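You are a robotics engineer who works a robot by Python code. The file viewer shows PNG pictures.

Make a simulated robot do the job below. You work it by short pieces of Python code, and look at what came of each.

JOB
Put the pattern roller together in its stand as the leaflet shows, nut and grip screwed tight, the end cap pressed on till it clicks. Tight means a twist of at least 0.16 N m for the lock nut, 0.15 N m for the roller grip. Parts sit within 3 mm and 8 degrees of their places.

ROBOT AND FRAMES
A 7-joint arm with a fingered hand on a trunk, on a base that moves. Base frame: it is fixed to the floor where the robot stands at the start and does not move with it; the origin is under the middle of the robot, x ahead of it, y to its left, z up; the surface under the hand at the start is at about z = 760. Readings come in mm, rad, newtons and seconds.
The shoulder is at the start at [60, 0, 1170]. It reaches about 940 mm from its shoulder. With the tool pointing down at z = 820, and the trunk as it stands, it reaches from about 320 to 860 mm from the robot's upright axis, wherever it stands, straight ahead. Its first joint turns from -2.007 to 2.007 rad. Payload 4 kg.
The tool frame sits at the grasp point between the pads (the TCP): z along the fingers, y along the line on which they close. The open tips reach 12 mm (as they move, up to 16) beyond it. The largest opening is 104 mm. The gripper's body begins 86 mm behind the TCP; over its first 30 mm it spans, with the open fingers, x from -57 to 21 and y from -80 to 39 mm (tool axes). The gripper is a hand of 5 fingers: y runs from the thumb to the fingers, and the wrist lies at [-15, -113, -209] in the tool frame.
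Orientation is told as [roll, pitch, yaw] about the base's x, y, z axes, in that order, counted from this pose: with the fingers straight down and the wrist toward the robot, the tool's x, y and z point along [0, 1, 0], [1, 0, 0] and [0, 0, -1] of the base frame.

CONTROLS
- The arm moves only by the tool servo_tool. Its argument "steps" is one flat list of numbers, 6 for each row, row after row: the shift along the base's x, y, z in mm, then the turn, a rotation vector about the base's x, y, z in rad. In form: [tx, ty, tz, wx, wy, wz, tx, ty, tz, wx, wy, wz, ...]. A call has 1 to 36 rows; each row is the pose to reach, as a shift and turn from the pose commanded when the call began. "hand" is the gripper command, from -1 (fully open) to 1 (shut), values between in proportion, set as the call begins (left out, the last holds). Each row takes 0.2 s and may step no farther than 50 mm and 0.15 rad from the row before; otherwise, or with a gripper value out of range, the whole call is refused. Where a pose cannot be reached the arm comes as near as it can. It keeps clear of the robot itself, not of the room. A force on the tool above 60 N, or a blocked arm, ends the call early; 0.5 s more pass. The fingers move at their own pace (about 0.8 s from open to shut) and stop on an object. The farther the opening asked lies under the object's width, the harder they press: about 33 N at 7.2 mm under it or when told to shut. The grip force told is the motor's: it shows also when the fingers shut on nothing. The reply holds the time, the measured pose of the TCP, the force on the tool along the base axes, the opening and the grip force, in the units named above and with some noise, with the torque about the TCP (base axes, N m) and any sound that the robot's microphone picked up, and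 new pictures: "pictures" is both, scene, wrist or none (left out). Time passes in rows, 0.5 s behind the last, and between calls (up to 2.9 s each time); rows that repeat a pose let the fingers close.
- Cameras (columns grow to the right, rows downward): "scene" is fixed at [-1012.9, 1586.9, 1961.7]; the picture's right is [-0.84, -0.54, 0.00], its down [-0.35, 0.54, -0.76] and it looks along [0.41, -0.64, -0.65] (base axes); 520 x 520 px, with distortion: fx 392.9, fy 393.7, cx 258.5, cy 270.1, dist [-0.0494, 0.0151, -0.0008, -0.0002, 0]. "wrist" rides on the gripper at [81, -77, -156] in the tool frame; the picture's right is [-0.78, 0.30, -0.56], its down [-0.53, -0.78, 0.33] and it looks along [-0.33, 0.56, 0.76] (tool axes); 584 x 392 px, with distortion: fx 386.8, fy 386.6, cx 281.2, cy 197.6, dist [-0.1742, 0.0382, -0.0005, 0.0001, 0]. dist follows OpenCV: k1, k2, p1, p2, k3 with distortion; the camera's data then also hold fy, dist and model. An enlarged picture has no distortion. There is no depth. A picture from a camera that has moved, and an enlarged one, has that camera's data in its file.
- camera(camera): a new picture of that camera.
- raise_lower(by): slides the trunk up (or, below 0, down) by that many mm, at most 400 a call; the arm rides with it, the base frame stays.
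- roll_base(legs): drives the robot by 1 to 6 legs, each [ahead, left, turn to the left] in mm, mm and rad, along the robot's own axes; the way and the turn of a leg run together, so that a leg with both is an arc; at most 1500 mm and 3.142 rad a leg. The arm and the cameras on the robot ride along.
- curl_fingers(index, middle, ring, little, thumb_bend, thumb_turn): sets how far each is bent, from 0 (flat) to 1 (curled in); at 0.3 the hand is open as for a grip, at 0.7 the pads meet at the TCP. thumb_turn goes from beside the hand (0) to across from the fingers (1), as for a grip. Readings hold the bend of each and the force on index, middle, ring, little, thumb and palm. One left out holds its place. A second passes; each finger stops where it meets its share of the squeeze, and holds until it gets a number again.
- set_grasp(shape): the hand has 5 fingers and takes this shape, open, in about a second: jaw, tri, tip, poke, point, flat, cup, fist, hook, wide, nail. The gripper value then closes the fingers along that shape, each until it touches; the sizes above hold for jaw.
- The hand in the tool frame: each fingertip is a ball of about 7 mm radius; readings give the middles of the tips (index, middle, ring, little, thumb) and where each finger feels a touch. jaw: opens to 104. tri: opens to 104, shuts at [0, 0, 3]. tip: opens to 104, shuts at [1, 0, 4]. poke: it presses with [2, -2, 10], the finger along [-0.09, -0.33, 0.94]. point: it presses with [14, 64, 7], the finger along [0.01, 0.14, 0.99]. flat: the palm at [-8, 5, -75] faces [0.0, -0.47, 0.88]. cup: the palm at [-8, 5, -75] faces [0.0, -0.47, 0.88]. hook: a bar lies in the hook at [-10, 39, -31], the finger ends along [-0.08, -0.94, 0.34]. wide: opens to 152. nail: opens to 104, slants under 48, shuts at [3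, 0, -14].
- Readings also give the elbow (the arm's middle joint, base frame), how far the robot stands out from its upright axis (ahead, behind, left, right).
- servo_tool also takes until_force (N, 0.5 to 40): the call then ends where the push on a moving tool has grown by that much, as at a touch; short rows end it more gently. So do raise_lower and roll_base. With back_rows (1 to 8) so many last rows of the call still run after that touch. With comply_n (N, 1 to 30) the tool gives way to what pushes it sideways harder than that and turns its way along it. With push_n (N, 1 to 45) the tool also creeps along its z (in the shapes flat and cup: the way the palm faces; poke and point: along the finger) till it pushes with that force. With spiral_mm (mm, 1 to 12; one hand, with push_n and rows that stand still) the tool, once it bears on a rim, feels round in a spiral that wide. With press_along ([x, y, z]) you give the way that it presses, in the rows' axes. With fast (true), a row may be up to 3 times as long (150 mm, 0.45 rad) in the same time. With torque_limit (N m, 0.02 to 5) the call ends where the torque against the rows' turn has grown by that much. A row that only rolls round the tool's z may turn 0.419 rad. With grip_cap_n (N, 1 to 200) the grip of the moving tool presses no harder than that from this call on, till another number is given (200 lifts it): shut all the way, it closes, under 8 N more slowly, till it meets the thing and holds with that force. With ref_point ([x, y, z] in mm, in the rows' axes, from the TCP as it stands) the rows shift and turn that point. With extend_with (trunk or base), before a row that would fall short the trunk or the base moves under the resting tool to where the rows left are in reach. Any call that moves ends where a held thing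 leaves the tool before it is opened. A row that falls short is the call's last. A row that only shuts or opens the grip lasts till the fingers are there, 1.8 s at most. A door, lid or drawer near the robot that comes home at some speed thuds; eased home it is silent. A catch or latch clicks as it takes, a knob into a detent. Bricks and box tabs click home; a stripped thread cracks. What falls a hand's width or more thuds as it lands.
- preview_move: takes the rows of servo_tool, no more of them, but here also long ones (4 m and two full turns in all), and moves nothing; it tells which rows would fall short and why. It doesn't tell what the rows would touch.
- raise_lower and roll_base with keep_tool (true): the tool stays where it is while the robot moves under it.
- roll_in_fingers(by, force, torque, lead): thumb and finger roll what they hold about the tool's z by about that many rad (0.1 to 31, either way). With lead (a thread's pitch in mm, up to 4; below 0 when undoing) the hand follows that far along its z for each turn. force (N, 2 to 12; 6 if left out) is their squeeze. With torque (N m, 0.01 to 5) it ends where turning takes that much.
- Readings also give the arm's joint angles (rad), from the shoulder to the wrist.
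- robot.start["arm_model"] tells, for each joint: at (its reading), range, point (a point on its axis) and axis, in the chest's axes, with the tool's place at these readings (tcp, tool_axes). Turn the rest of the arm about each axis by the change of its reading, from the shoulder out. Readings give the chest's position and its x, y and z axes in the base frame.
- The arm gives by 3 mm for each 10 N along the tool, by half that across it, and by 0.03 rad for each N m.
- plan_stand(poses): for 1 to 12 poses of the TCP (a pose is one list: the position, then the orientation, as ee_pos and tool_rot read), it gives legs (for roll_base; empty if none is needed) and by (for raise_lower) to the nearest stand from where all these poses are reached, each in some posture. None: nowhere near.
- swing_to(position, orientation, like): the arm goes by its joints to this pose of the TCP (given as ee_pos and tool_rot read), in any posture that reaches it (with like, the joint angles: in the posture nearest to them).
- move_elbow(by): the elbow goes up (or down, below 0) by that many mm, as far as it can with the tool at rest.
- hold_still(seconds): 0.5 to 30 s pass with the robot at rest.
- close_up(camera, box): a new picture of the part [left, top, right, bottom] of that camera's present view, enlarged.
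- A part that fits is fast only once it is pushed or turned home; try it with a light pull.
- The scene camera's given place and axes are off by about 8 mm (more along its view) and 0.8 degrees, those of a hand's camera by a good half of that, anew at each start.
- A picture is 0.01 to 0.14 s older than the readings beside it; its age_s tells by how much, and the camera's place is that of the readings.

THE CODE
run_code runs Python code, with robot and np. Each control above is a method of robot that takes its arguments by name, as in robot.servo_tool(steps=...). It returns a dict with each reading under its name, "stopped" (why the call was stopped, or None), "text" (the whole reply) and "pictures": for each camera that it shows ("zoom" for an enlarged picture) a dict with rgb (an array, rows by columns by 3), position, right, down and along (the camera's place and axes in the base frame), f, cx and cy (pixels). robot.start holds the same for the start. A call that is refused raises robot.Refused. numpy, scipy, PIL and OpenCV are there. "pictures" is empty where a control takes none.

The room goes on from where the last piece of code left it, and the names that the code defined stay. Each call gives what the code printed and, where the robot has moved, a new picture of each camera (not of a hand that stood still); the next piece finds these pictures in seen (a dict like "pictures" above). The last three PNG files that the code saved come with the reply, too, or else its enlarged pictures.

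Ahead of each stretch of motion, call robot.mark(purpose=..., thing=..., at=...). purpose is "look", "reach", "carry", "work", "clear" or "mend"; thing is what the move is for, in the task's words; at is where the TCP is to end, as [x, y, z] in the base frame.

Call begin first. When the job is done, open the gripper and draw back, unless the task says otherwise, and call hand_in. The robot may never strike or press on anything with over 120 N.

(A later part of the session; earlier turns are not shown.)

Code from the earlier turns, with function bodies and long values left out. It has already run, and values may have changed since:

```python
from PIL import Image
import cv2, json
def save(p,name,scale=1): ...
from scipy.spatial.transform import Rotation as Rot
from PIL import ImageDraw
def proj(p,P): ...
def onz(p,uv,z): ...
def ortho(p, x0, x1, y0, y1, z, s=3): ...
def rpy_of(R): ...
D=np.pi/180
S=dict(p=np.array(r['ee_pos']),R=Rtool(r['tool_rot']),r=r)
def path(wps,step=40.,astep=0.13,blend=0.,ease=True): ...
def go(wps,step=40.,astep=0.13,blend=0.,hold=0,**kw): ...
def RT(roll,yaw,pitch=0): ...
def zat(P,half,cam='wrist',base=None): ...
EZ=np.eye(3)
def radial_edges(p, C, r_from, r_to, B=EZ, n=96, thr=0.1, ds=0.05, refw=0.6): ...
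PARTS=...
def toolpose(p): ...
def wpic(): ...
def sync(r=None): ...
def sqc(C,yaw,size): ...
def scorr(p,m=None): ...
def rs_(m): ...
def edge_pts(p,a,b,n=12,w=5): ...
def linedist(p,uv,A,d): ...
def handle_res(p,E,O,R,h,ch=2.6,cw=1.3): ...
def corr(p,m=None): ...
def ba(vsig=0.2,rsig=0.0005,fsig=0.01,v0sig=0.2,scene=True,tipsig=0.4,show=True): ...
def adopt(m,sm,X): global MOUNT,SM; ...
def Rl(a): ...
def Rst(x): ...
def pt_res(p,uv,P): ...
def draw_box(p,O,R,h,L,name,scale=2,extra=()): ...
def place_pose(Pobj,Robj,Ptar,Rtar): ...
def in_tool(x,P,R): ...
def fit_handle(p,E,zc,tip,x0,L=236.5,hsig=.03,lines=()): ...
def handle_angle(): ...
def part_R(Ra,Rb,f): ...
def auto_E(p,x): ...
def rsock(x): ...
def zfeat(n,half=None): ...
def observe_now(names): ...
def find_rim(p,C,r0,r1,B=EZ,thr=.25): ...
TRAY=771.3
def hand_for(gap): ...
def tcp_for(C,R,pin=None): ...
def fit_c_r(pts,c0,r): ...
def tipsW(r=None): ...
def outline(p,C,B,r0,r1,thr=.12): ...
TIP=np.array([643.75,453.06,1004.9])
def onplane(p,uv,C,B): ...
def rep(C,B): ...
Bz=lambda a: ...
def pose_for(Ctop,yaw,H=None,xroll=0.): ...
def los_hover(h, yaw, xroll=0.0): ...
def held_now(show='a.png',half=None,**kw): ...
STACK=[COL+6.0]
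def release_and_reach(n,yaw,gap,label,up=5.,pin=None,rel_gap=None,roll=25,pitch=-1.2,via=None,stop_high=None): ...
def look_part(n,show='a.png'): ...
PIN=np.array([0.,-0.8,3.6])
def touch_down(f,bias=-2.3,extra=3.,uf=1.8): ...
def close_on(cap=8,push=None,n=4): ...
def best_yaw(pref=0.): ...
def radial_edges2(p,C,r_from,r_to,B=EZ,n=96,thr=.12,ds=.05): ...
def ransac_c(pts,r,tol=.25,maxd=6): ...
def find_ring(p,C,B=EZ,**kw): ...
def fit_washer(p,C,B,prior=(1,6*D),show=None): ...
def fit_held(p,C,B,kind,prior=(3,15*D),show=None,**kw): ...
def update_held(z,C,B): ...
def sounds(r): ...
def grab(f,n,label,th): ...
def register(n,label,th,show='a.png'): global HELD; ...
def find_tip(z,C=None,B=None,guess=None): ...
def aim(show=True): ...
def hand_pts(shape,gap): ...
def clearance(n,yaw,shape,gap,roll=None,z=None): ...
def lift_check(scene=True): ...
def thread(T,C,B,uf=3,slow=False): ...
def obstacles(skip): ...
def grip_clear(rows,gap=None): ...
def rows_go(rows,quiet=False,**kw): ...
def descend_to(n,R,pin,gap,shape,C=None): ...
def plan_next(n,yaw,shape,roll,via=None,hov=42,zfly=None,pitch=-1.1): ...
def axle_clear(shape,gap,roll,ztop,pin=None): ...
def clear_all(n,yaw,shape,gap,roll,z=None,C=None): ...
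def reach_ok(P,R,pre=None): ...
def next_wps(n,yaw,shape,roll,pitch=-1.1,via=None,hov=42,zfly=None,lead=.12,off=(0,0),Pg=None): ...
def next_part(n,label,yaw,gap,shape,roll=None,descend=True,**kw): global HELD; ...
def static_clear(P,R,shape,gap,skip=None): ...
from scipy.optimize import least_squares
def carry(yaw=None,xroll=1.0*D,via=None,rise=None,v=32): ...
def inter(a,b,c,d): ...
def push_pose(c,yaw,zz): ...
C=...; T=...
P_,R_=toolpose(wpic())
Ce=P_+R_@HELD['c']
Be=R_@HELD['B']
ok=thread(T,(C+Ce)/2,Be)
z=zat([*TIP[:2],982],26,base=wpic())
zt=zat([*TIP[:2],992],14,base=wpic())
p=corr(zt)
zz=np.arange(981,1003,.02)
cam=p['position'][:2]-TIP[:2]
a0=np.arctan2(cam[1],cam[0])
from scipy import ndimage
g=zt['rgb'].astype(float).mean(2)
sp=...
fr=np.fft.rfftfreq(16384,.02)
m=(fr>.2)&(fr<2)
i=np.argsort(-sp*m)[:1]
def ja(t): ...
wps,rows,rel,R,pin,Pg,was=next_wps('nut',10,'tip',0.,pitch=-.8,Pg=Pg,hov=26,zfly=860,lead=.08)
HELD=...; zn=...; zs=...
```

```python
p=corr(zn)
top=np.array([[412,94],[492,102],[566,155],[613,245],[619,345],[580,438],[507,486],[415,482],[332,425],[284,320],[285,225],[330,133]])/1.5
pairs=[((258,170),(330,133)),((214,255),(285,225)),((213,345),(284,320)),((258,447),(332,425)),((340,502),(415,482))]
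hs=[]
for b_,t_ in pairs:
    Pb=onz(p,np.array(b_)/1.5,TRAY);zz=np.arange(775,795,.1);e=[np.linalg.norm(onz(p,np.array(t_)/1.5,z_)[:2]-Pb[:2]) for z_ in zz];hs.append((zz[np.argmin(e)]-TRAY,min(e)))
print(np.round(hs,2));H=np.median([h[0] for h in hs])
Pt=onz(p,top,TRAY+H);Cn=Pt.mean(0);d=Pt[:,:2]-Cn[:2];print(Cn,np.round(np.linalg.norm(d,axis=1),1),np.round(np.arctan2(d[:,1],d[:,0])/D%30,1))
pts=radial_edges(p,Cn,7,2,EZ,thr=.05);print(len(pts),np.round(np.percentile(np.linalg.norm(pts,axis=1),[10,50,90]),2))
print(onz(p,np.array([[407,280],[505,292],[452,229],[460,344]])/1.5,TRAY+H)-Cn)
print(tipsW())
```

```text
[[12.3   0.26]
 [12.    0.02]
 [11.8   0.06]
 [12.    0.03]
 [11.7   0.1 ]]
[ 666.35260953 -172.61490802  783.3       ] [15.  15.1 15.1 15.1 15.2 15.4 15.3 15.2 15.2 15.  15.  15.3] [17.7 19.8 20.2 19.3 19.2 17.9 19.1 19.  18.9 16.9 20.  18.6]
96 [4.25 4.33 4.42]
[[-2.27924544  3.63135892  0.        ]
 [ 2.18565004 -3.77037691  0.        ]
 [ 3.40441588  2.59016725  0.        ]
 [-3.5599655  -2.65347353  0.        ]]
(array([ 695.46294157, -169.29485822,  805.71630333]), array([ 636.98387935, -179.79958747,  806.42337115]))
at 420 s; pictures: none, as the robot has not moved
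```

```python
PARTS['nut']=Cn.copy();sync();a,b=tipsW();pin=np.array([0,-.9,3.6])
R=RT(0,4,-0.6);Pg=tcp_for([*Cn[:2],TRAY+8.9],R,pin)
r=go([(Pg+[0,0,7],R,10),(Pg+[0,0,1],R,4),(Pg,R,1)],blend=.8,quiet=True);print(r['stopped'],r['force'],r['finger forces'],r['finger_gap'])
def look_nut(C,show='a.png',B=EZ,half=22):
    z=zat(np.array(C)-[0,0,4],half,base=wpic());p=corr(z);C=np.array(C,float)
    for it in range(2):
        pts=radial_edges(p,C,8.5 if it==0 else 6.5,1,B,thr=.05);c,n=fit_c_r(pts,np.median(pts,0),4.33);C=C+B[:,:2]@c
    if show: save(z,show,1.3)
    return z,C,n,np.median(np.linalg.norm(pts-c,axis=1))
z,C,n,rad=look_nut(Cn);a,b=tipsW();print(C,n,rad,a,b,C-(a+b)/2)
```

```text
None [-0.4, -0.3, -0.2] [0.0, 0.0, 0.0, 0.1, 0.0, 0.0] 43.6
[ 666.35260953 -172.61490802  783.3       ] 14 4.1427965179085735 [ 696.77775996 -168.73146701  779.26791242] [ 637.54334958 -173.31342264  780.23760765] [-0.80794524 -1.5924632   3.54723996]
at 422 s; pictures: scene, wrist, a.png
```

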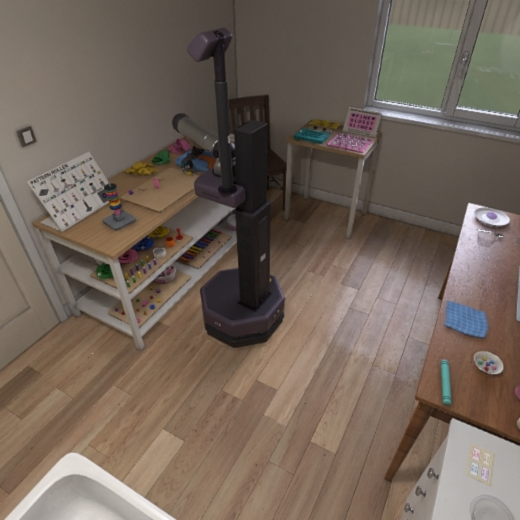

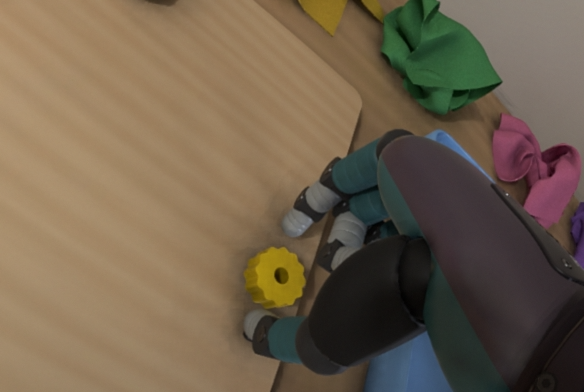

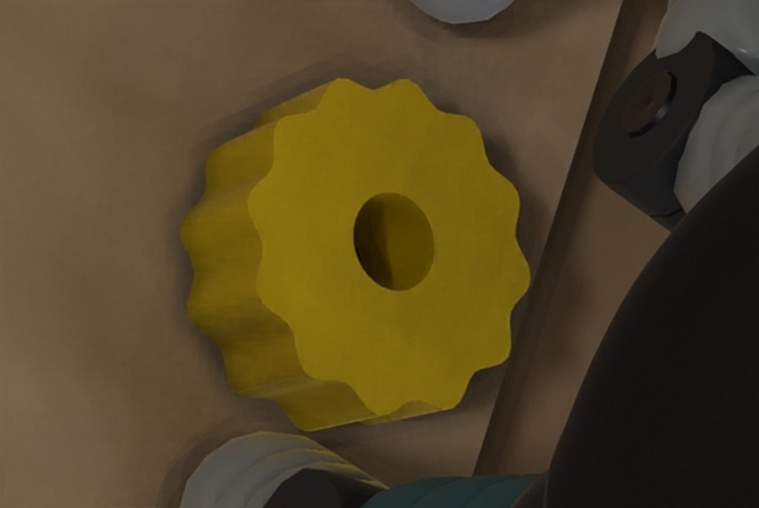

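```python
def look_nut(C,show='a.png',B=EZ,half=22,z=None):
    z=z or zat(np.array(C)-[0,0,4],half,base=wpic());p=corr(z);C=np.array(C,float)
    for it in range(3):
        pts=radial_edges(p,C,9.5 if it==0 else 6.5,.5,B,thr=.05);c=ransac_c([pts],[4.33]) if it==0 else np.array([.013,.007])
        c,n=fit_c_r(pts,np.array(c)+.01,4.33);C=C+B[:,:2]@c
    if show:
        im=Image.fromarray(z['rgb']);d=ImageDraw.Draw(im);a=np.arange(0,6.3,.3)
        for u_ in proj(p,C+4.33*np.c_[np.cos(a),np.sin(a)]@B[:,:2].T): d.ellipse([u_[0]-1,u_[1]-1,u_[0]+1,u_[1]+1],fill=(255,0,0))
        im.save(show)
    return z,C,n,np.median(np.linalg.norm(pts-c,axis=1))
z,C,n,rad=look_nut(Cn);a,b=tipsW();print(C,n,rad,C-(a+b)/2,onz(corr(z),np.array([394,241])/1.3,783.3))
```

```text
[ 665.82716798 -171.47278878  783.3       ] 96 4.312370322209924 [-1.33338679 -0.45034396  3.54723996] [ 665.82381085 -171.49098453  783.3       ]
at 422 s; pictures: a.png
```

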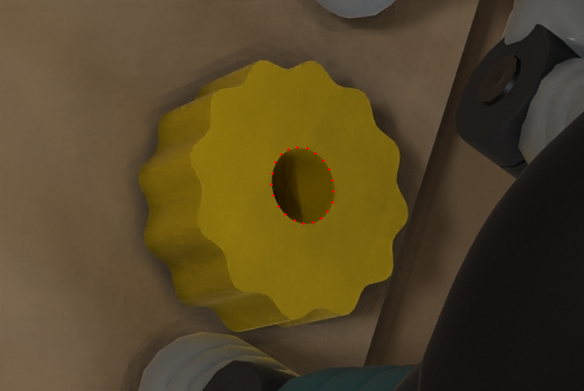

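```python
r=rows_go([[-.9,-.4,.3,0,0,0]]*5,hand=1,grip_cap_n=8,quiet=True)
for i in range(2):
    if min(r['finger forces'][0],r['finger forces'][4])>5.6: break
    r=robot.hold_still(seconds=.5);S['r']=r
print(r['finger_gap'],r['finger forces'],r['force'],r['fingertips'],r.get('touch'))
z,C,n,rad=look_nut(C);P_,R_=toolpose(z);print(C,n,rad,'in tool',R_.T@(C-P_))
HELD=dict(n='lock nut',key='nut',kind='nut',c=R_.T@(C-P_),B=R_.T@EZ,th=12);zn0=z;Cn0=C.copy()
```

```text
24.2 [7.7, 0.0, 0.0, 0.0, 7.6, 0.0] [-0.3, 0.2, -0.4] [[1.7, 19.0, 4.0], [-8.1, -2.4, -51.6], [-24.5, -6.9, -59.8], [-35.5, -7.2, -66.1], [-0.3, -20.2, 2.5]] [[1.4, 13.1, 4.5], None, None, None, [0.2, -14.5, 2.1]]
[ 667.48281492 -172.88225142  783.3       ] 96 4.333527752927518 in tool [ 0.01225949 -0.06688876  0.65029157]
at 424 s; pictures: scene, wrist, a.png
```

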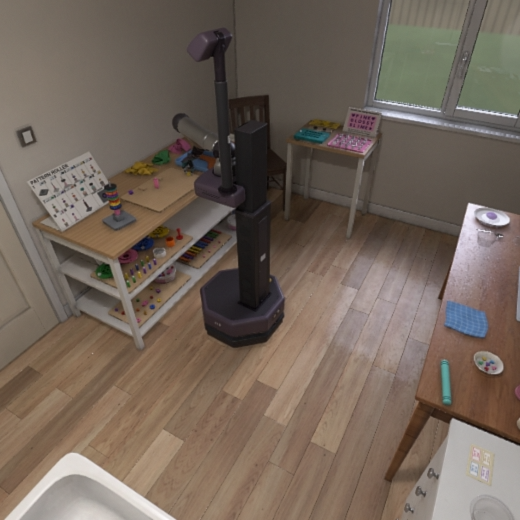

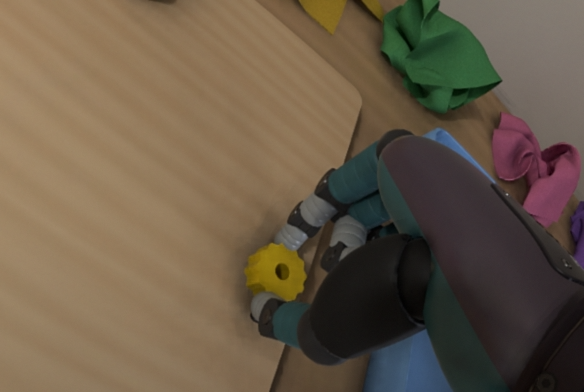

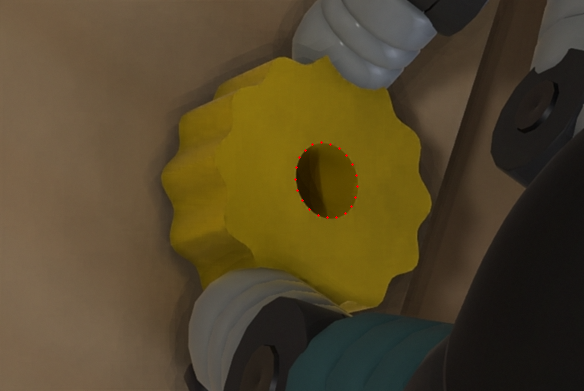

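```python
sync();yw=18;Rh=Bz((yw-4)*D)@HELD['B'].T;print(np.round(rpy_of(Rh)/D,1))
xh=Rh[:,0].copy();xh[2]=0
Ph=TIP+[0,0,12+8]-xh*16-Rh@HELD['c'];u3=Ph-S['p'];u3[2]=0;u3/=np.linalg.norm(u3)
wps=[(S['p']+[0,0,12],None,9),(S['p']+u3*14+[0,0,70],None,32),(Ph-u3*80+[0,0,8],Rh,48),(Ph-u3*10+[0,0,4],Rh,32),(Ph,Rh,10)]
rows=path(wps,blend=1.2);print(len(rows),grip_clear(rows),robot.preview_move(steps=[float(x) for x in rows.ravel()])['text'][:30])
robot.mark(purpose='carry',thing='lock nut',at=list(Ph))
r=rows_go(rows,quiet=True);print(r['stopped'],r['finger_gap'],r['finger forces'],r['joint angles'],r.get('touch'),sounds(r),r["joints allow a turn about the tool's z of"])
P_,R_=toolpose(wpic());z,C,n,rad=look_nut(P_+R_@HELD['c'],B=R_@HELD['B'],half=30);P_,R_=toolpose(z);print(C,n,rad,R_.T@(C-P_))
```

```text
[ 0.1 -0.6 18.3]
20 85.2138834879904 every row is in reach
fingerti
None 22.8 [7.0, 0.1, 0.0, 0.0, 7.0, 0.1] [-1.183, 0.906, -0.988, 1.559, -1.953, -0.524, 2.573] [[1.5, 12.3, 5.3], None, None, None, [0.7, -14.8, 3.0]] [] [0.175, -2.443]
[ 647.91186165  438.77789507 1025.59085081] 96 4.329987793752004 [ 0.4423313  -0.09741461  0.65064238]
at 429 s; pictures: scene, wrist, a.png
```

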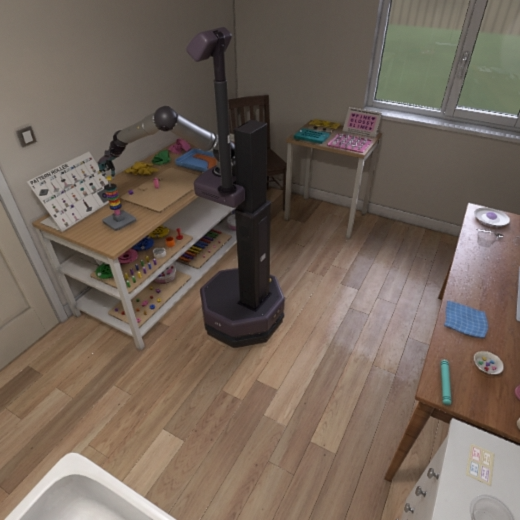

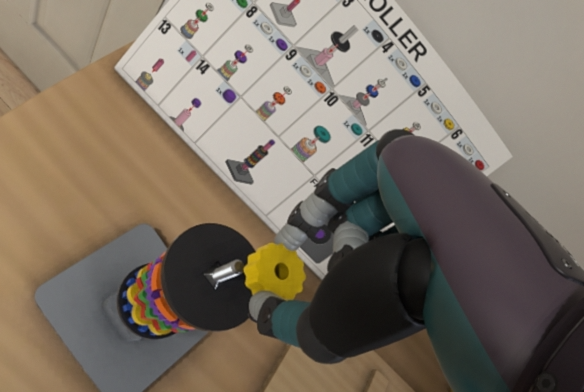

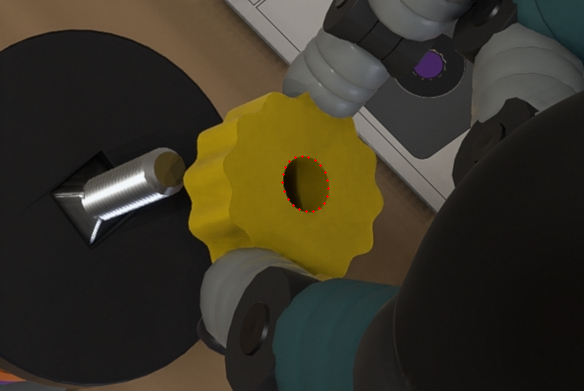

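```python
q=wpic();zt=zat(TIP,12,base=q);T,sc=find_tip(zt);print('tip',T,sc)
zd=zat([*TIP[:2],977.9],40,base=q);pd=corr(zd)
def disc_fit(pd,C0):
    C=np.array(C0,float)
    for it in range(2):
        pts=radial_edges(pd,C,27,37,EZ,n=240,thr=.25);c=ransac_c([pts],[31.8],maxd=4);c,n=fit_c_r(pts,c+.01,31.8);C=C+[*c,0]
    e=np.linalg.norm(pts-c,axis=1);m=abs(e-31.8)<.5
    s=least_squares(lambda x:np.linalg.norm(pts[m]-x[:2],axis=1)-x[2],[*c,31.8],loss='cauchy',f_scale=.1)
    return C,n,s.x[2],C+[*(s.x[:2]-c),0]
Cd,nd,rd,Cd2=disc_fit(pd,[*T[:2],977.9]);print('disc',Cd,nd,rd,Cd2)
zn1=zat(C-[0,0,4],22,base=q)
# same tool-frame ortho views of the nut at grasp and now, on the planes of its top and bottom
def tool_view(z,c,dz,s=10,h=22):
    P,R=toolpose(z);p=corr(z);B=R@HELD['B'];g=(np.arange(2*h*s)+.5)/s-h;X,Y=np.meshgrid(-g,-g,indexing='ij')
    W=P+R@c+X[...,None]*B[:,0]+Y[...,None]*B[:,1]+dz*B[:,2];uv=proj(p,W).astype(np.float32);return cv2.remap(p['rgb'],uv[...,0],uv[...,1],cv2.INTER_CUBIC)
A0=tool_view(zn0,HELD['c'],0);A1=tool_view(zn1,HELD['c'],0)
def ymask(A): A=A.astype(float);return ((A[...,0]-A[...,2])/(A.sum(2)+1)>.36)
m0,m1=ymask(A0),ymask(A1)
im=np.concatenate([A0,A1,np.stack([m0*255,m1*255,m1*255],-1).astype(np.uint8)],1);Image.fromarray(im).save('a.png')
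im=Image.fromarray(zt['rgb']);d=ImageDraw.Draw(im);a=np.arange(0,6.3,.3)
for u_ in proj(corr(zt),T+2.93*np.c_[np.cos(a),np.sin(a),0*a]): d.ellipse([u_[0]-1,u_[1]-1,u_[0]+1,u_[1]+1],fill=(255,0,0))
im.save('b.png')
```

```text
tip [ 643.6   452.01 1004.9 ] 0.3948915799458822
disc [643.54792743 452.29885957 977.9       ] 166 31.941217199876256 [643.59231027 452.2087746  977.9       ]
at 429 s; pictures: a.png, b.png
```

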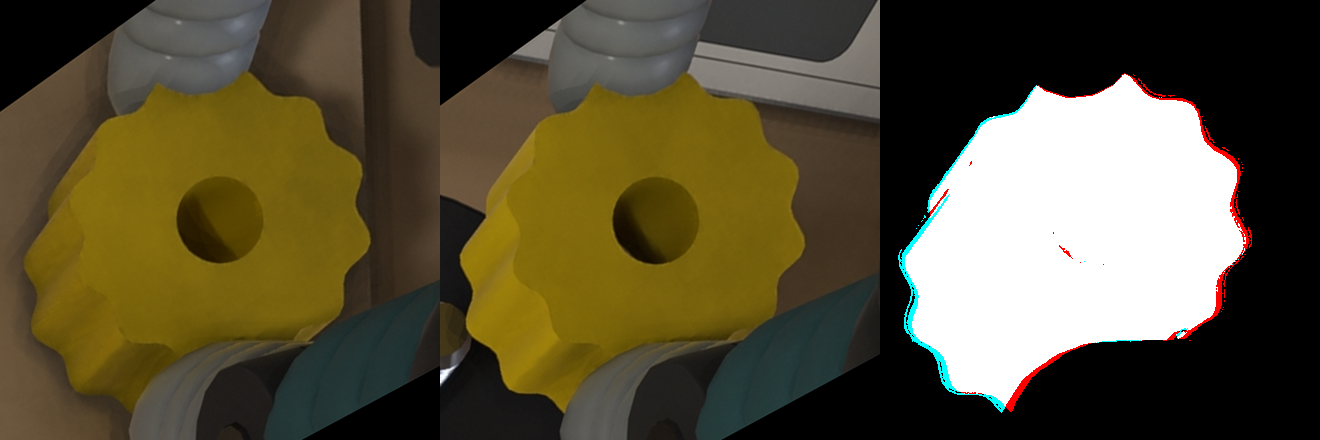

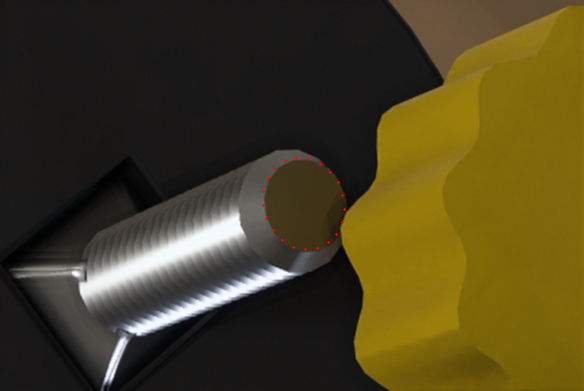

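```python
P_,R_=toolpose(z);HELD['c']=R_.T@(C-P_);TD=T-Cd;sync()
Rh=Bz((44-4)*D)@HELD['B'].T;Ph=T+[0,0,12+3]-Rh@HELD['c']
robot.mark(purpose='carry',thing='lock nut',at=list(Ph))
r=go([(Ph+[0,0,2],Rh,8),(Ph,Rh,2)],blend=.8,astep=.12,quiet=True);print(r['stopped'],r['finger_gap'],r['finger forces'],r['joint angles'],r["joints allow a turn about the tool's z of"])
def nut_vs_axle():
    q=wpic();P_,R_=toolpose(q);z,C,n,rad=look_nut(P_+R_@HELD['c'],B=R_@HELD['B'],half=22,show=None)
    zd=zat([*TIP[:2],977.9],42,base=q);save(zd,'a.png',1.3);Cd,nd,rd,Cd2=disc_fit(corr(zd),[*TIP[:2],977.9])
    print('nut',np.round(C,2),n,round(rad,2),'disc',np.round(Cd,2),nd,round(rd,2),'d',np.round(Cd+TD-C,2),'tilt',np.round(Rot.from_matrix(R_@HELD['B']).as_euler('xyz')/D,1));return Cd+TD,C
T2,C=nut_vs_axle()
zs=zat(TIP+[0,0,3],35,'scene');save(zs,'b.png',1.3)
```

```text
None 22.8 [7.0, 0.1, 0.1, 0.0, 7.0, 0.0] [-0.944, 0.829, -0.731, 1.501, -1.824, -0.651, 1.941] [0.698, -1.92]
nut [ 646.49  451.46 1017.82] 95 4.33 disc [643.12 453.38 977.9 ] 117 31.72 d [ -3.31   1.63 -12.92] tilt [-0.1  0.3 40.1]
at 430 s; pictures: scene, wrist, a.png, b.png
```

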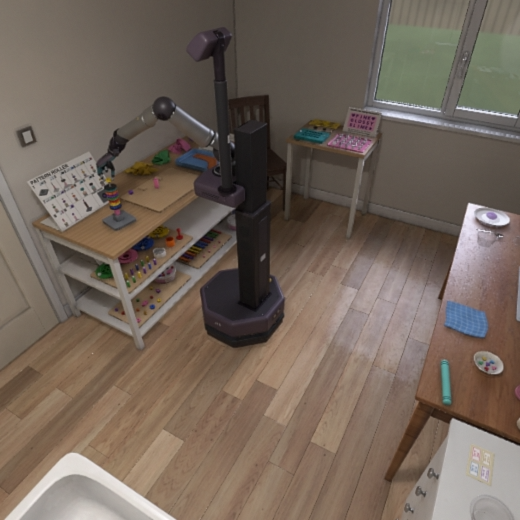

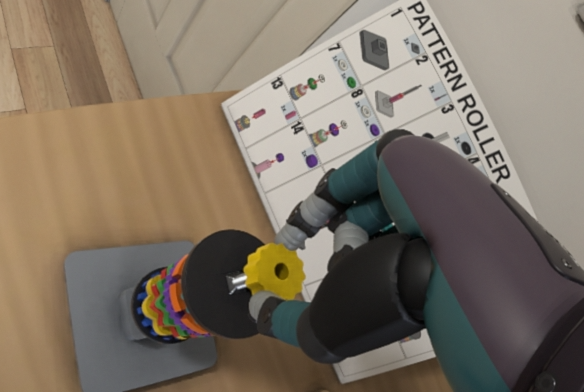

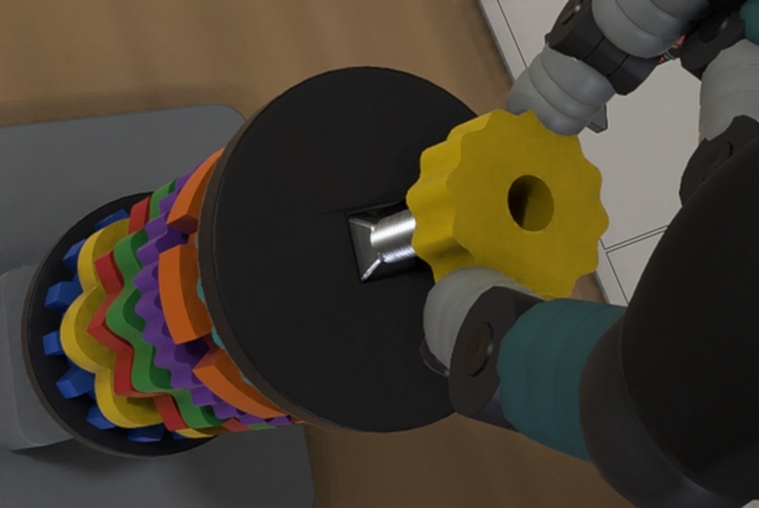

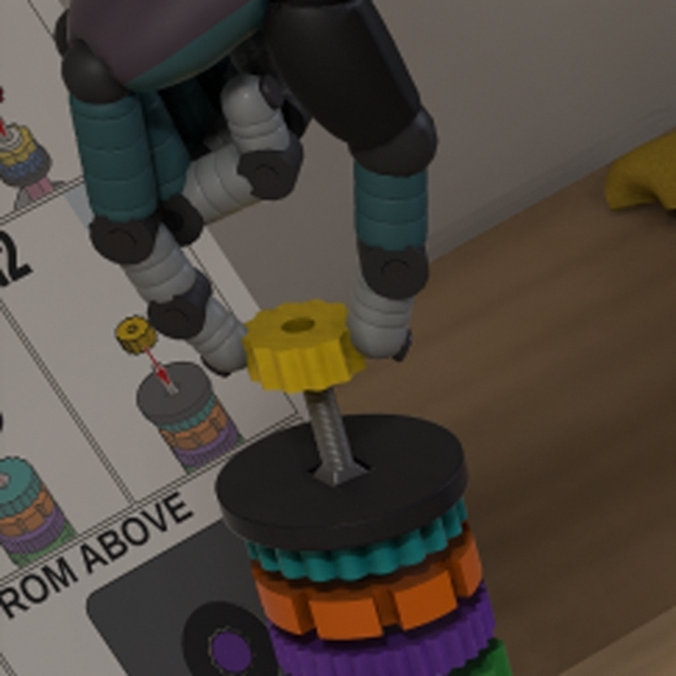

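```python
def sc_disc(ps):
    C=np.array([*TIP[:2],977.9])
    for it in range(2):
        pts=radial_edges(ps,C,25,39,EZ,n=240,thr=.22,ds=.1,refw=1.5);c=ransac_c([pts],[31.85],tol=.4,maxd=4);c,n=fit_c_r(pts,c+.01,31.85);C=C+[*c,0]
    return C,n,pts
def rel3(zs,uv_feat,Cfeat,pw,Cd_w):
    # Cfeat: 3D place of the held feature (wrist frame reading); Cd_w: disc centre on the wrist ray at the nominal height
    ps=scorr(zs);Cs,n,pts=sc_disc(ps);o=pw['position'];d=(Cd_w-o)/np.linalg.norm(Cd_w-o)
    f=lambda t:proj(ps,Cs+(Cfeat-(Cd_w+d*t[0])))-uv_feat
    s=least_squares(f,[0.01]);print('scene disc',np.round(Cs,2),n,'depth fix',np.round(s.x,2),'res px',np.round(s.fun,2));return Cd_w+d*s.x[0],Cs
g=zs['rgb'].astype(float);u0,v0=int(297/1.3),int(325/1.3);W=g[v0-14:v0+15,u0-20:u0+21,0];m=W<(np.median(W)+np.percentile(W,3))/2
lab,nn=ndimage.label(m);m=lab==lab[14,20];vv,uu=np.nonzero(m);uvh=np.array([uu.mean()+u0-20,vv.mean()+v0-14]);print(uvh*1.3,m.sum())
q=wpic();zd=zat([*TIP[:2],977.9],42,base=q);pd=corr(zd);Cd,nd,rd,Cd2=disc_fit(pd,[*TIP[:2],977.9]);P_,R_=toolpose(zd);C=P_+R_@HELD['c']
Cd3,Cs=rel3(zs,uvh,C,pd,Cd);print('nut',C,'disc',Cd3,'d',Cd3-C)
im=Image.fromarray(zs['rgb']).resize((1040,1040),Image.LANCZOS);d=ImageDraw.Draw(im);a=np.arange(0,6.3,.1);ps=scorr(zs)
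for u_ in np.r_[proj(ps,Cs+31.85*np.c_[np.cos(a),np.sin(a),0*a]),proj(ps,Cs[None]),uvh[None]]*2+.5: d.ellipse([u_[0]-1.5,u_[1]-1.5,u_[0]+1.5,u_[1]+1.5],fill=(255,0,0))
im.crop((250,400,800,900)).save('a.png')
print(S['r']['ee_pos'],P_,S['p'],zs['age_s'] if 'age_s' in zs else '')
```

```text
[297.51255814 325.07255814] 215
scene disc [644.11 453.   977.9 ] 125 depth fix [1.28] res px [0.84 0.12]
nut [ 646.53935097  451.49502904 1017.81818363] disc [643.77242795 453.34917744 976.78613566] d [ -2.76692302   1.85414839 -41.03204798]
[646.8, 451.8, 1019.3] [ 646.91630724  451.24556743 1018.46945544] [ 643.97457175  451.75603155 1020.55090562] 0.087
at 430 s; pictures: a.png
```

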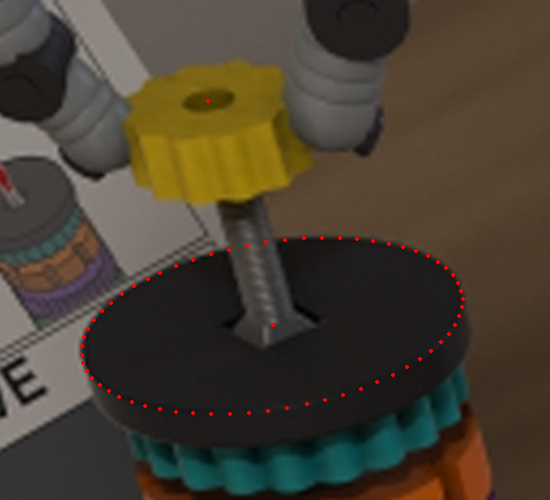

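```python
robot.mark(purpose='work',thing='lock nut',at=list(P_+[-2.7,1.55,0]))
r=rows_go([[-2.0,1.2,0,0,0,0],[-2.7,1.55,-.3,0,0,0]],quiet=True);print(r['stopped'],r['force'],r['finger forces'])
def check_nut():
    q=wpic();zd=zat([*TIP[:2],977.9],42,base=q);pd=corr(zd);Cd,nd,rd,Cd2=disc_fit(pd,[*TIP[:2],977.9]);P_,R_=toolpose(zd)
    z,C,n,rad=look_nut(P_+R_@HELD['c'],B=R_@HELD['B'],half=22,show=None)
    zs=zat(TIP+[0,0,3],35,'scene');save(zs,'b.png',1.3);ps=scorr(zs);u0,v0=np.round(proj(ps,C+[.5,-.3,1])).astype(int)
    g=zs['rgb'].astype(float);W=g[v0-14:v0+15,u0-20:u0+21,0];m=W<(np.median(W)+np.percentile(W,3))/2
    lab,nn=ndimage.label(m);k=np.argmax([(lab[7:22,10:31]==i).sum() for i in range(1,nn+1)])+1;m=lab==k;vv,uu=np.nonzero(m);uvh=np.array([uu.mean()+u0-20,vv.mean()+v0-14])
    Cd3,Cs=rel3(zs,uvh,C,pd,Cd);print('nut',np.round(C,2),n,'px',m.sum(),'rd',round(rd,2),'d',np.round(Cd3+TD-C,2),'wrist only',np.round(Cd+TD-C,2));return Cd3+TD-C
dd=check_nut()
```

```text
None [-0.1, -1.5, 0.2] [7.0, 0.0, 0.0, 0.1, 7.0, 0.0]
scene disc [644.11 453.   977.9 ] 127 depth fix [-0.21] res px [1.48 0.24]
nut [ 642.77  453.39 1018.27] 96 px 222 rd 31.87 d [ -0.22   0.82 -13.19] wrist only [ -0.12   0.81 -13.37]
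at 431 s; pictures: scene, wrist, b.png
```

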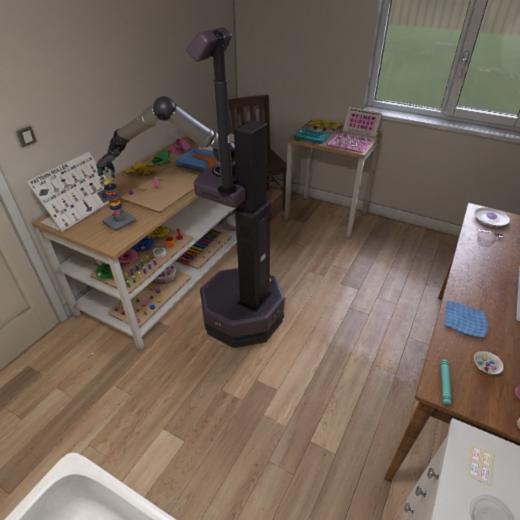

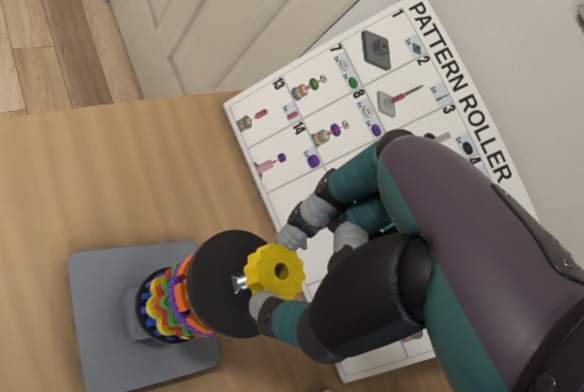

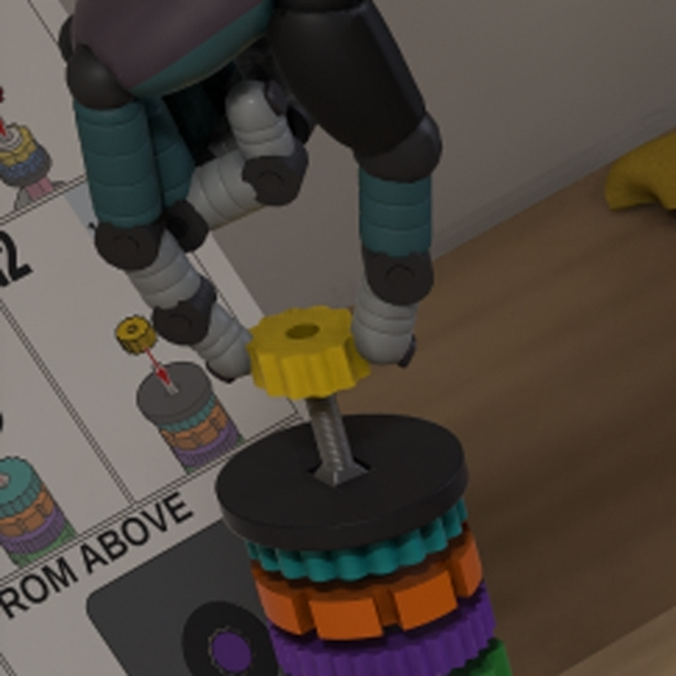

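```python
zs_=list(np.arange(1,8)*1.0)+[9,11.5,14,17,20,23,25.5]
robot.mark(purpose='work',thing='lock nut',at=list(toolpose(wpic())[0]+[0,.6,-5]))
r=rows_go([[-.1,.6,-k,0,0,0] for k in zs_],until_force=2.5,quiet=True);print(r['stopped'],r['force'],r['moment'],r['finger forces'],r['finger_gap'],r['fingertips'][0],r['fingertips'][4],sounds(r))
dd=check_nut()
z,C,n,rad=look_nut(toolpose(wpic())[0]+toolpose(wpic())[1]@HELD['c'],B=toolpose(wpic())[1]@HELD['B']);P_,R_=toolpose(z);print(R_.T@(C-P_))
```

```text
stopped in row 14: the force on the tool changed by as much as was asked; the commanded pose now lies on the row's line, as far along as the tool got [0.3, -0.5, 1.8] [-0.01, -0.01, 0.01] [8.4, 0.1, 0.0, 0.0, 8.1, 0.0] 23.2 [-1.1, 17.6, 3.9] [0.0, -19.6, 3.4] ["stopped in row 14: the force on the tool changed by as much as was asked; the commanded pose now lies on the row's line, as far along as the tool got"]
scene disc [644.05 453.22 977.9 ] 61 depth fix [5.46] res px [0.51 0.11]
nut [640.82 457.91 997.34] 29 px 271 rd 31.76 d [ 5.64 -3.79  2.98] wrist only [ 2.67 -3.63  7.56]
[4.09519821 0.74890813 0.66462516]
at 435 s; pictures: scene, wrist, b.png, a.png
```

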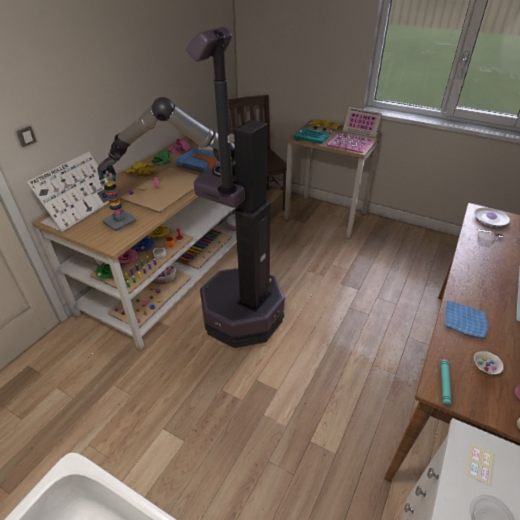

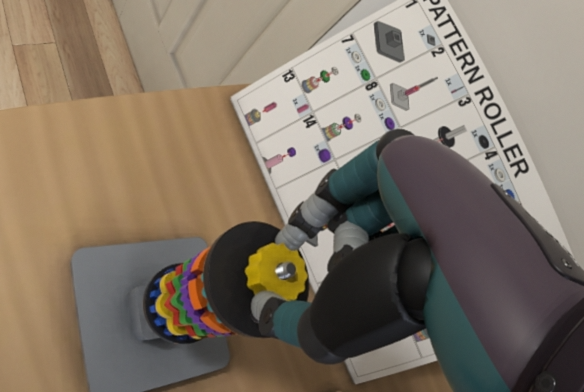

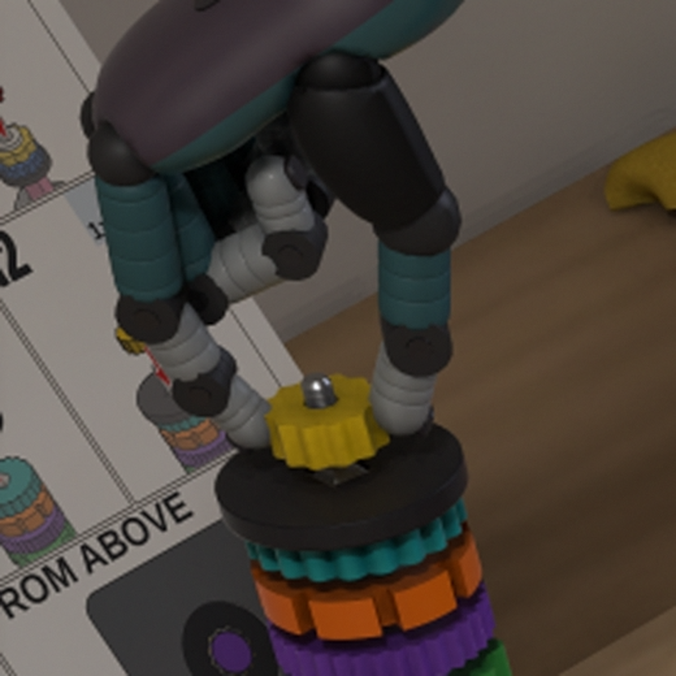

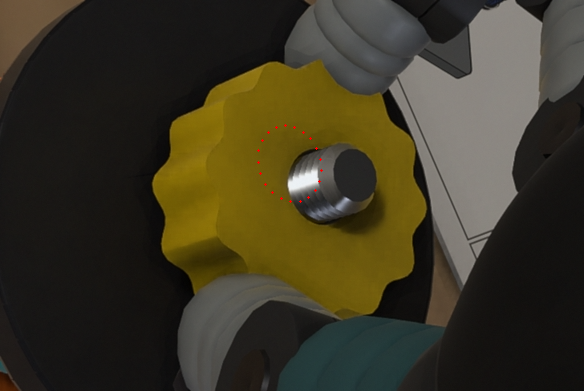

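```python
def lobe_fit(p,C,maxd=3):
    C=np.array(C,float)
    for it in range(2):
        pts=radial_edges(p,C,10.5,17.5,EZ,n=360,thr=.07);best=None
        for ph in np.arange(0,30,5)*D:
            def f(x):
                d=pts-x[:2];return np.linalg.norm(d,axis=1)-(14.4+.72*np.cos(12*(np.arctan2(d[:,1],d[:,0])-x[2])))
            s=least_squares(f,[.01,.01,ph+.001],loss='soft_l1',f_scale=.3);s=least_squares(f,s.x,loss='cauchy',f_scale=.15)
            n=int((abs(s.fun)<.3).sum())
            if best is None or n>best[0]: best=(n,s.x)
        C=C+[*best[1][:2],0]
    return C,best[1][2]/D%30,best[0]
def nut_state(zg,show='a.png'):
    q=wpic();zt=zat(TIP,12,base=q);T,sc=find_tip(zt);z=zat([*T[:2],zg-3],24,base=q);p=corr(z);save(z,show,1.2)
    C,ph,n=lobe_fit(p,[*T[:2],zg]);o=p['position'];d=C-o;t=((T-o)[:2]@d[:2])/(d[:2]@d[:2]);C2=o+d*t;P_,R_=toolpose(z)
    print('tip',np.round(T,2),round(sc,2),'nut top',np.round(C2,2),'lobe',round(ph,1),n,'in tool',np.round(R_.T@(C2-P_),2));return C2,ph
print(lobe_fit(corr(zn0),Cn0),Cn0)
C2,ph=nut_state(997.5)
def stand_yaw(show='c.png'):
    q=wpic();p=corr(q);Image.fromarray(ortho(p,540,750,350,560,775,s=3)).save(show)
stand_yaw();ZS0=zat([*TIP[:2],800],110,'scene')
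```

```text
(array([ 667.49578182, -172.87426569,  783.3       ]), np.float64(21.48944277018588), 211) [ 667.48281492 -172.88225142  783.3       ]
tip [ 643.15  454.11 1004.9 ] 0.39 nut top [643.16 454.29 998.24] lobe 2.5 247 in tool [ 0.01 -0.16 -0.24]
at 435 s; pictures: a.png, c.png
```

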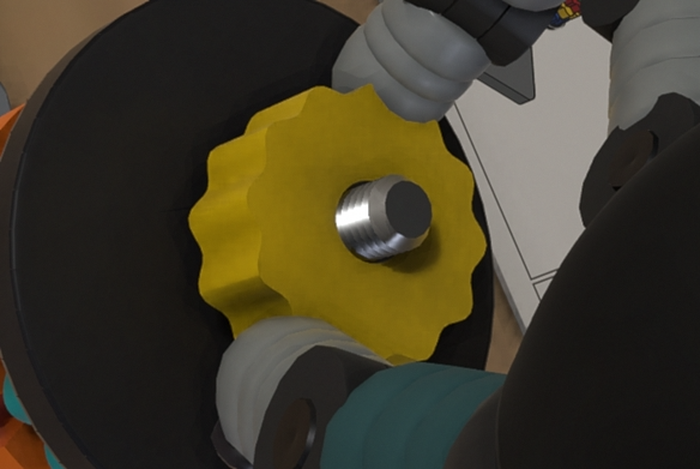

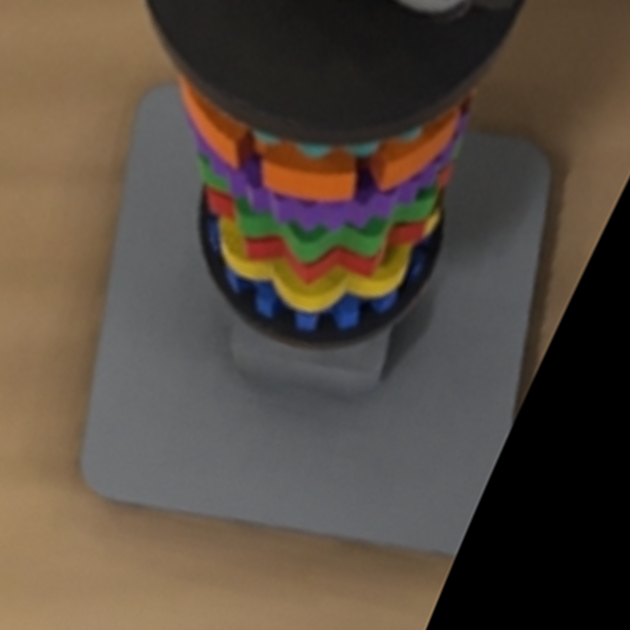

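```python
robot.mark(purpose='work',thing='lock nut',at=list(toolpose(wpic())[0]-[0,0,8]))
r=robot.roll_in_fingers(by=6.28,force=6,torque=.2,lead=1.25);S['r']=r;print(r['text'])
C2,ph=nut_state(997.)
```

```text
time: 455.2
ee_pos: [642.1, 452.9, 999.4]
tool_rot: [0.001, -0.003, 0.774]
force: [-0.6, -0.1, 0.6]
moment: [-0.01, 0.0, 0.03]
finger_gap: 29.6
grip_force: 0.0
shape: tip
bend: [0.58, 0.96, 0.98, 0.99, 0.6, 1.0]
finger forces: [0.0, 0.0, 0.0, 0.0, 0.0, 0.0]
fingertips: [[4.6, 21.5, 4.4], [-7.8, -3.0, -50.8], [-25.1, -4.7, -59.0], [-37.0, -6.9, -65.6], [-4.5, -24.1, 2.8]]
joint angles: [-0.92, 0.843, -0.672, 1.522, -1.785, -0.599, 1.885]
elbow: [277.2, 338.5, 1401.1]
trunk travel left (down, up): [-749.0, 241.0]
robot x, y, heading: [64.5, 128.2, 0.002]
stands out: [642.0, 276.0, 368.0, 276.0]
chest position: [61.7, 131.9, 1168.9]
chest axes: [[1.0, -0.0001, -0.0015], [0.0001, 1.0, -0.0018], [0.0015, 0.0018, 1.0]]
fingers rolled: 6.231
strokes: 10
tip [ 644.5   453.51 1004.9 ] 0.39 nut top [644.51 453.65 996.18] lobe 21.1 189 in tool [-1.32  2.06  3.28]
at 455 s; pictures: scene, wrist, a.png
```

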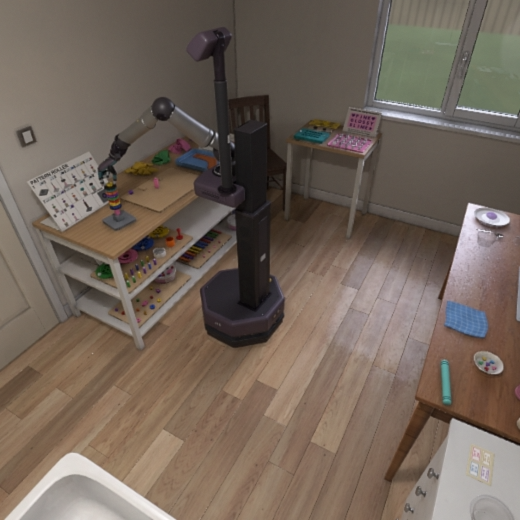

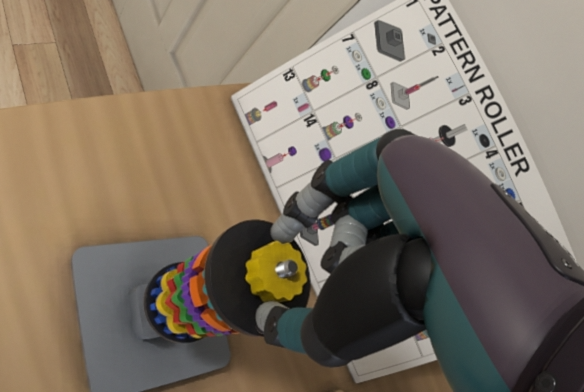

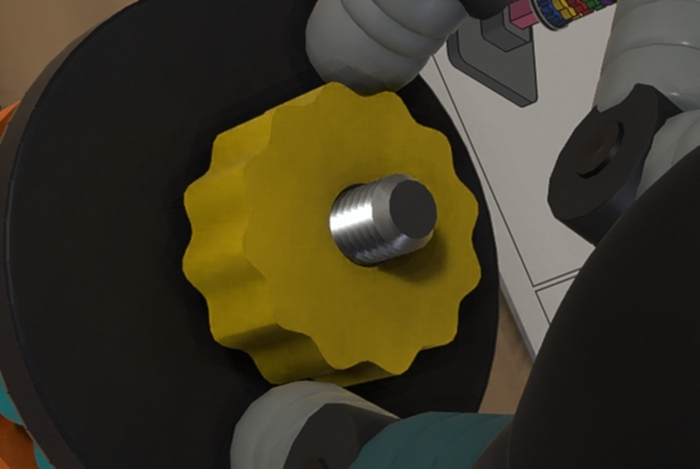

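```python
def lobe_scale(p,C):
    C,ph,n=lobe_fit(p,C);pts=radial_edges(p,C,10.5,17.5,EZ,n=720,thr=.07)
    def f(x,pts):
        d=pts-x[:2];return np.linalg.norm(d,axis=1)-x[3]*(14.4+.72*np.cos(12*(np.arctan2(d[:,1],d[:,0])-x[2])))
    x0=np.array([.01,.01,ph*D,1.]);m=abs(f(x0,pts))<.45
    s=least_squares(f,x0,args=(pts[m],),loss='cauchy',f_scale=.12);return C+[*s.x[:2],0],s.x[3],m.sum()
_,k0,n0=lobe_scale(corr(zn0),Cn0);print(k0,n0)
def nut_in_tool(Cg):
    z=zat(np.array(Cg)-[0,0,3],24,base=wpic());p=corr(z);C,k,n=lobe_scale(p,Cg);o=p['position'];C=o+(C-o)*k0/k;P_,R_=toolpose(z);print('scale',round(k,4),n,'C',np.round(C,2),'in tool',np.round(R_.T@(C-P_),2),'TCP',np.round(P_,2));return C-P_
nut_in_tool(C2)
zs=zat(TIP+[0,0,-5],35,'scene');save(zs,'b.png',1.3)
ps=scorr(zs);im=Image.fromarray(zs['rgb']).resize((1040,1040),Image.LANCZOS);d=ImageDraw.Draw(im);a=np.arange(0,6.3,.2)
Cs,n,pts=sc_disc(ps);print(Cs,n)
for Pq in tipsW():
    u_=proj(ps,Pq)*2;rr=2*7*ps['f']/((Pq-ps['position'])@ps['along']);d.ellipse([u_[0]-rr,u_[1]-rr,u_[0]+rr,u_[1]+rr],outline=(255,0,0))
for u_ in proj(ps,C2+15.1*np.c_[np.cos(a),np.sin(a),0*a])*2: d.ellipse([u_[0]-1.5,u_[1]-1.5,u_[0]+1.5,u_[1]+1.5],fill=(0,0,255))
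im.crop((250,300,800,800)).save('b.png')
```

```text
1.001053312496597 426
scale 1.0191 417 C [642.61 453.68 999.03] in tool [0.02 0.73 0.43] TCP [642.1  453.15 999.46]
[644.15767691 453.05457412 977.9       ] 58
at 455 s; pictures: b.png
```

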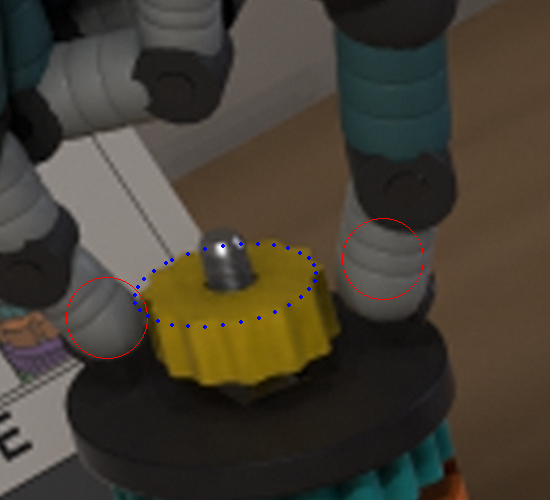

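```python
r=robot.roll_in_fingers(by=22,force=8,torque=.22,lead=2.0);S['r']=r;print(r['text'])
C2,ph=nut_state(990.5);nut_in_tool(C2)
```

```text
time: 529.2
ee_pos: [647.8, 447.3, 992.3]
tool_rot: [-0.004, -0.001, 0.257]
force: [0.6, -1.0, 3.7]
mean force: [0.3, -0.46, 4.33]
moment: [0.04, -0.02, -0.02]
finger_gap: 27.7
grip_force: 3.7
shape: tip
bend: [0.57, 1.0, 1.0, 1.0, 0.6, 1.0]
finger forces: [5.3, 0.0, 0.0, 0.0, 9.1, 0.1]
fingertips: [[-0.8, 23.3, 3.5], [-7.8, -2.0, -56.6], [-25.2, -5.4, -64.4], [-37.8, -6.5, -69.2], [-0.6, -21.6, 3.1]]
touch: [[3.3, 24.9, 11.6], -, -, -, [2.5, -20.3, 5.8]]
joint angles: [-1.199, 1.007, -0.995, 1.536, -1.904, -0.506, 2.641]
elbow: [227.6, 405.9, 1356.3]
trunk travel left (down, up): [-750.0, 240.0]
robot x, y, heading: [64.5, 128.2, 0.002]
stands out: [635.0, 276.0, 351.0, 276.0]
chest position: [61.4, 132.0, 1168.9]
chest axes: [[1.0, 0.0, -0.001], [0.0, 1.0, -0.0018], [0.001, 0.0018, 1.0]]
fingers rolled: 15.324
strokes: 23
tip [ 641.05  457.11 1004.9 ] 0.27 nut top [641.72 458.22 990.68] lobe 2.9 104 in tool [11.01 -4.2  -0.12]
scale 1.0185 268 C [640.4  458.7  993.37] in tool [11.8  -5.36 -2.81] TCP [648.57 448.63 990.6 ]
at 529 s; pictures: scene, wrist, a.png
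```

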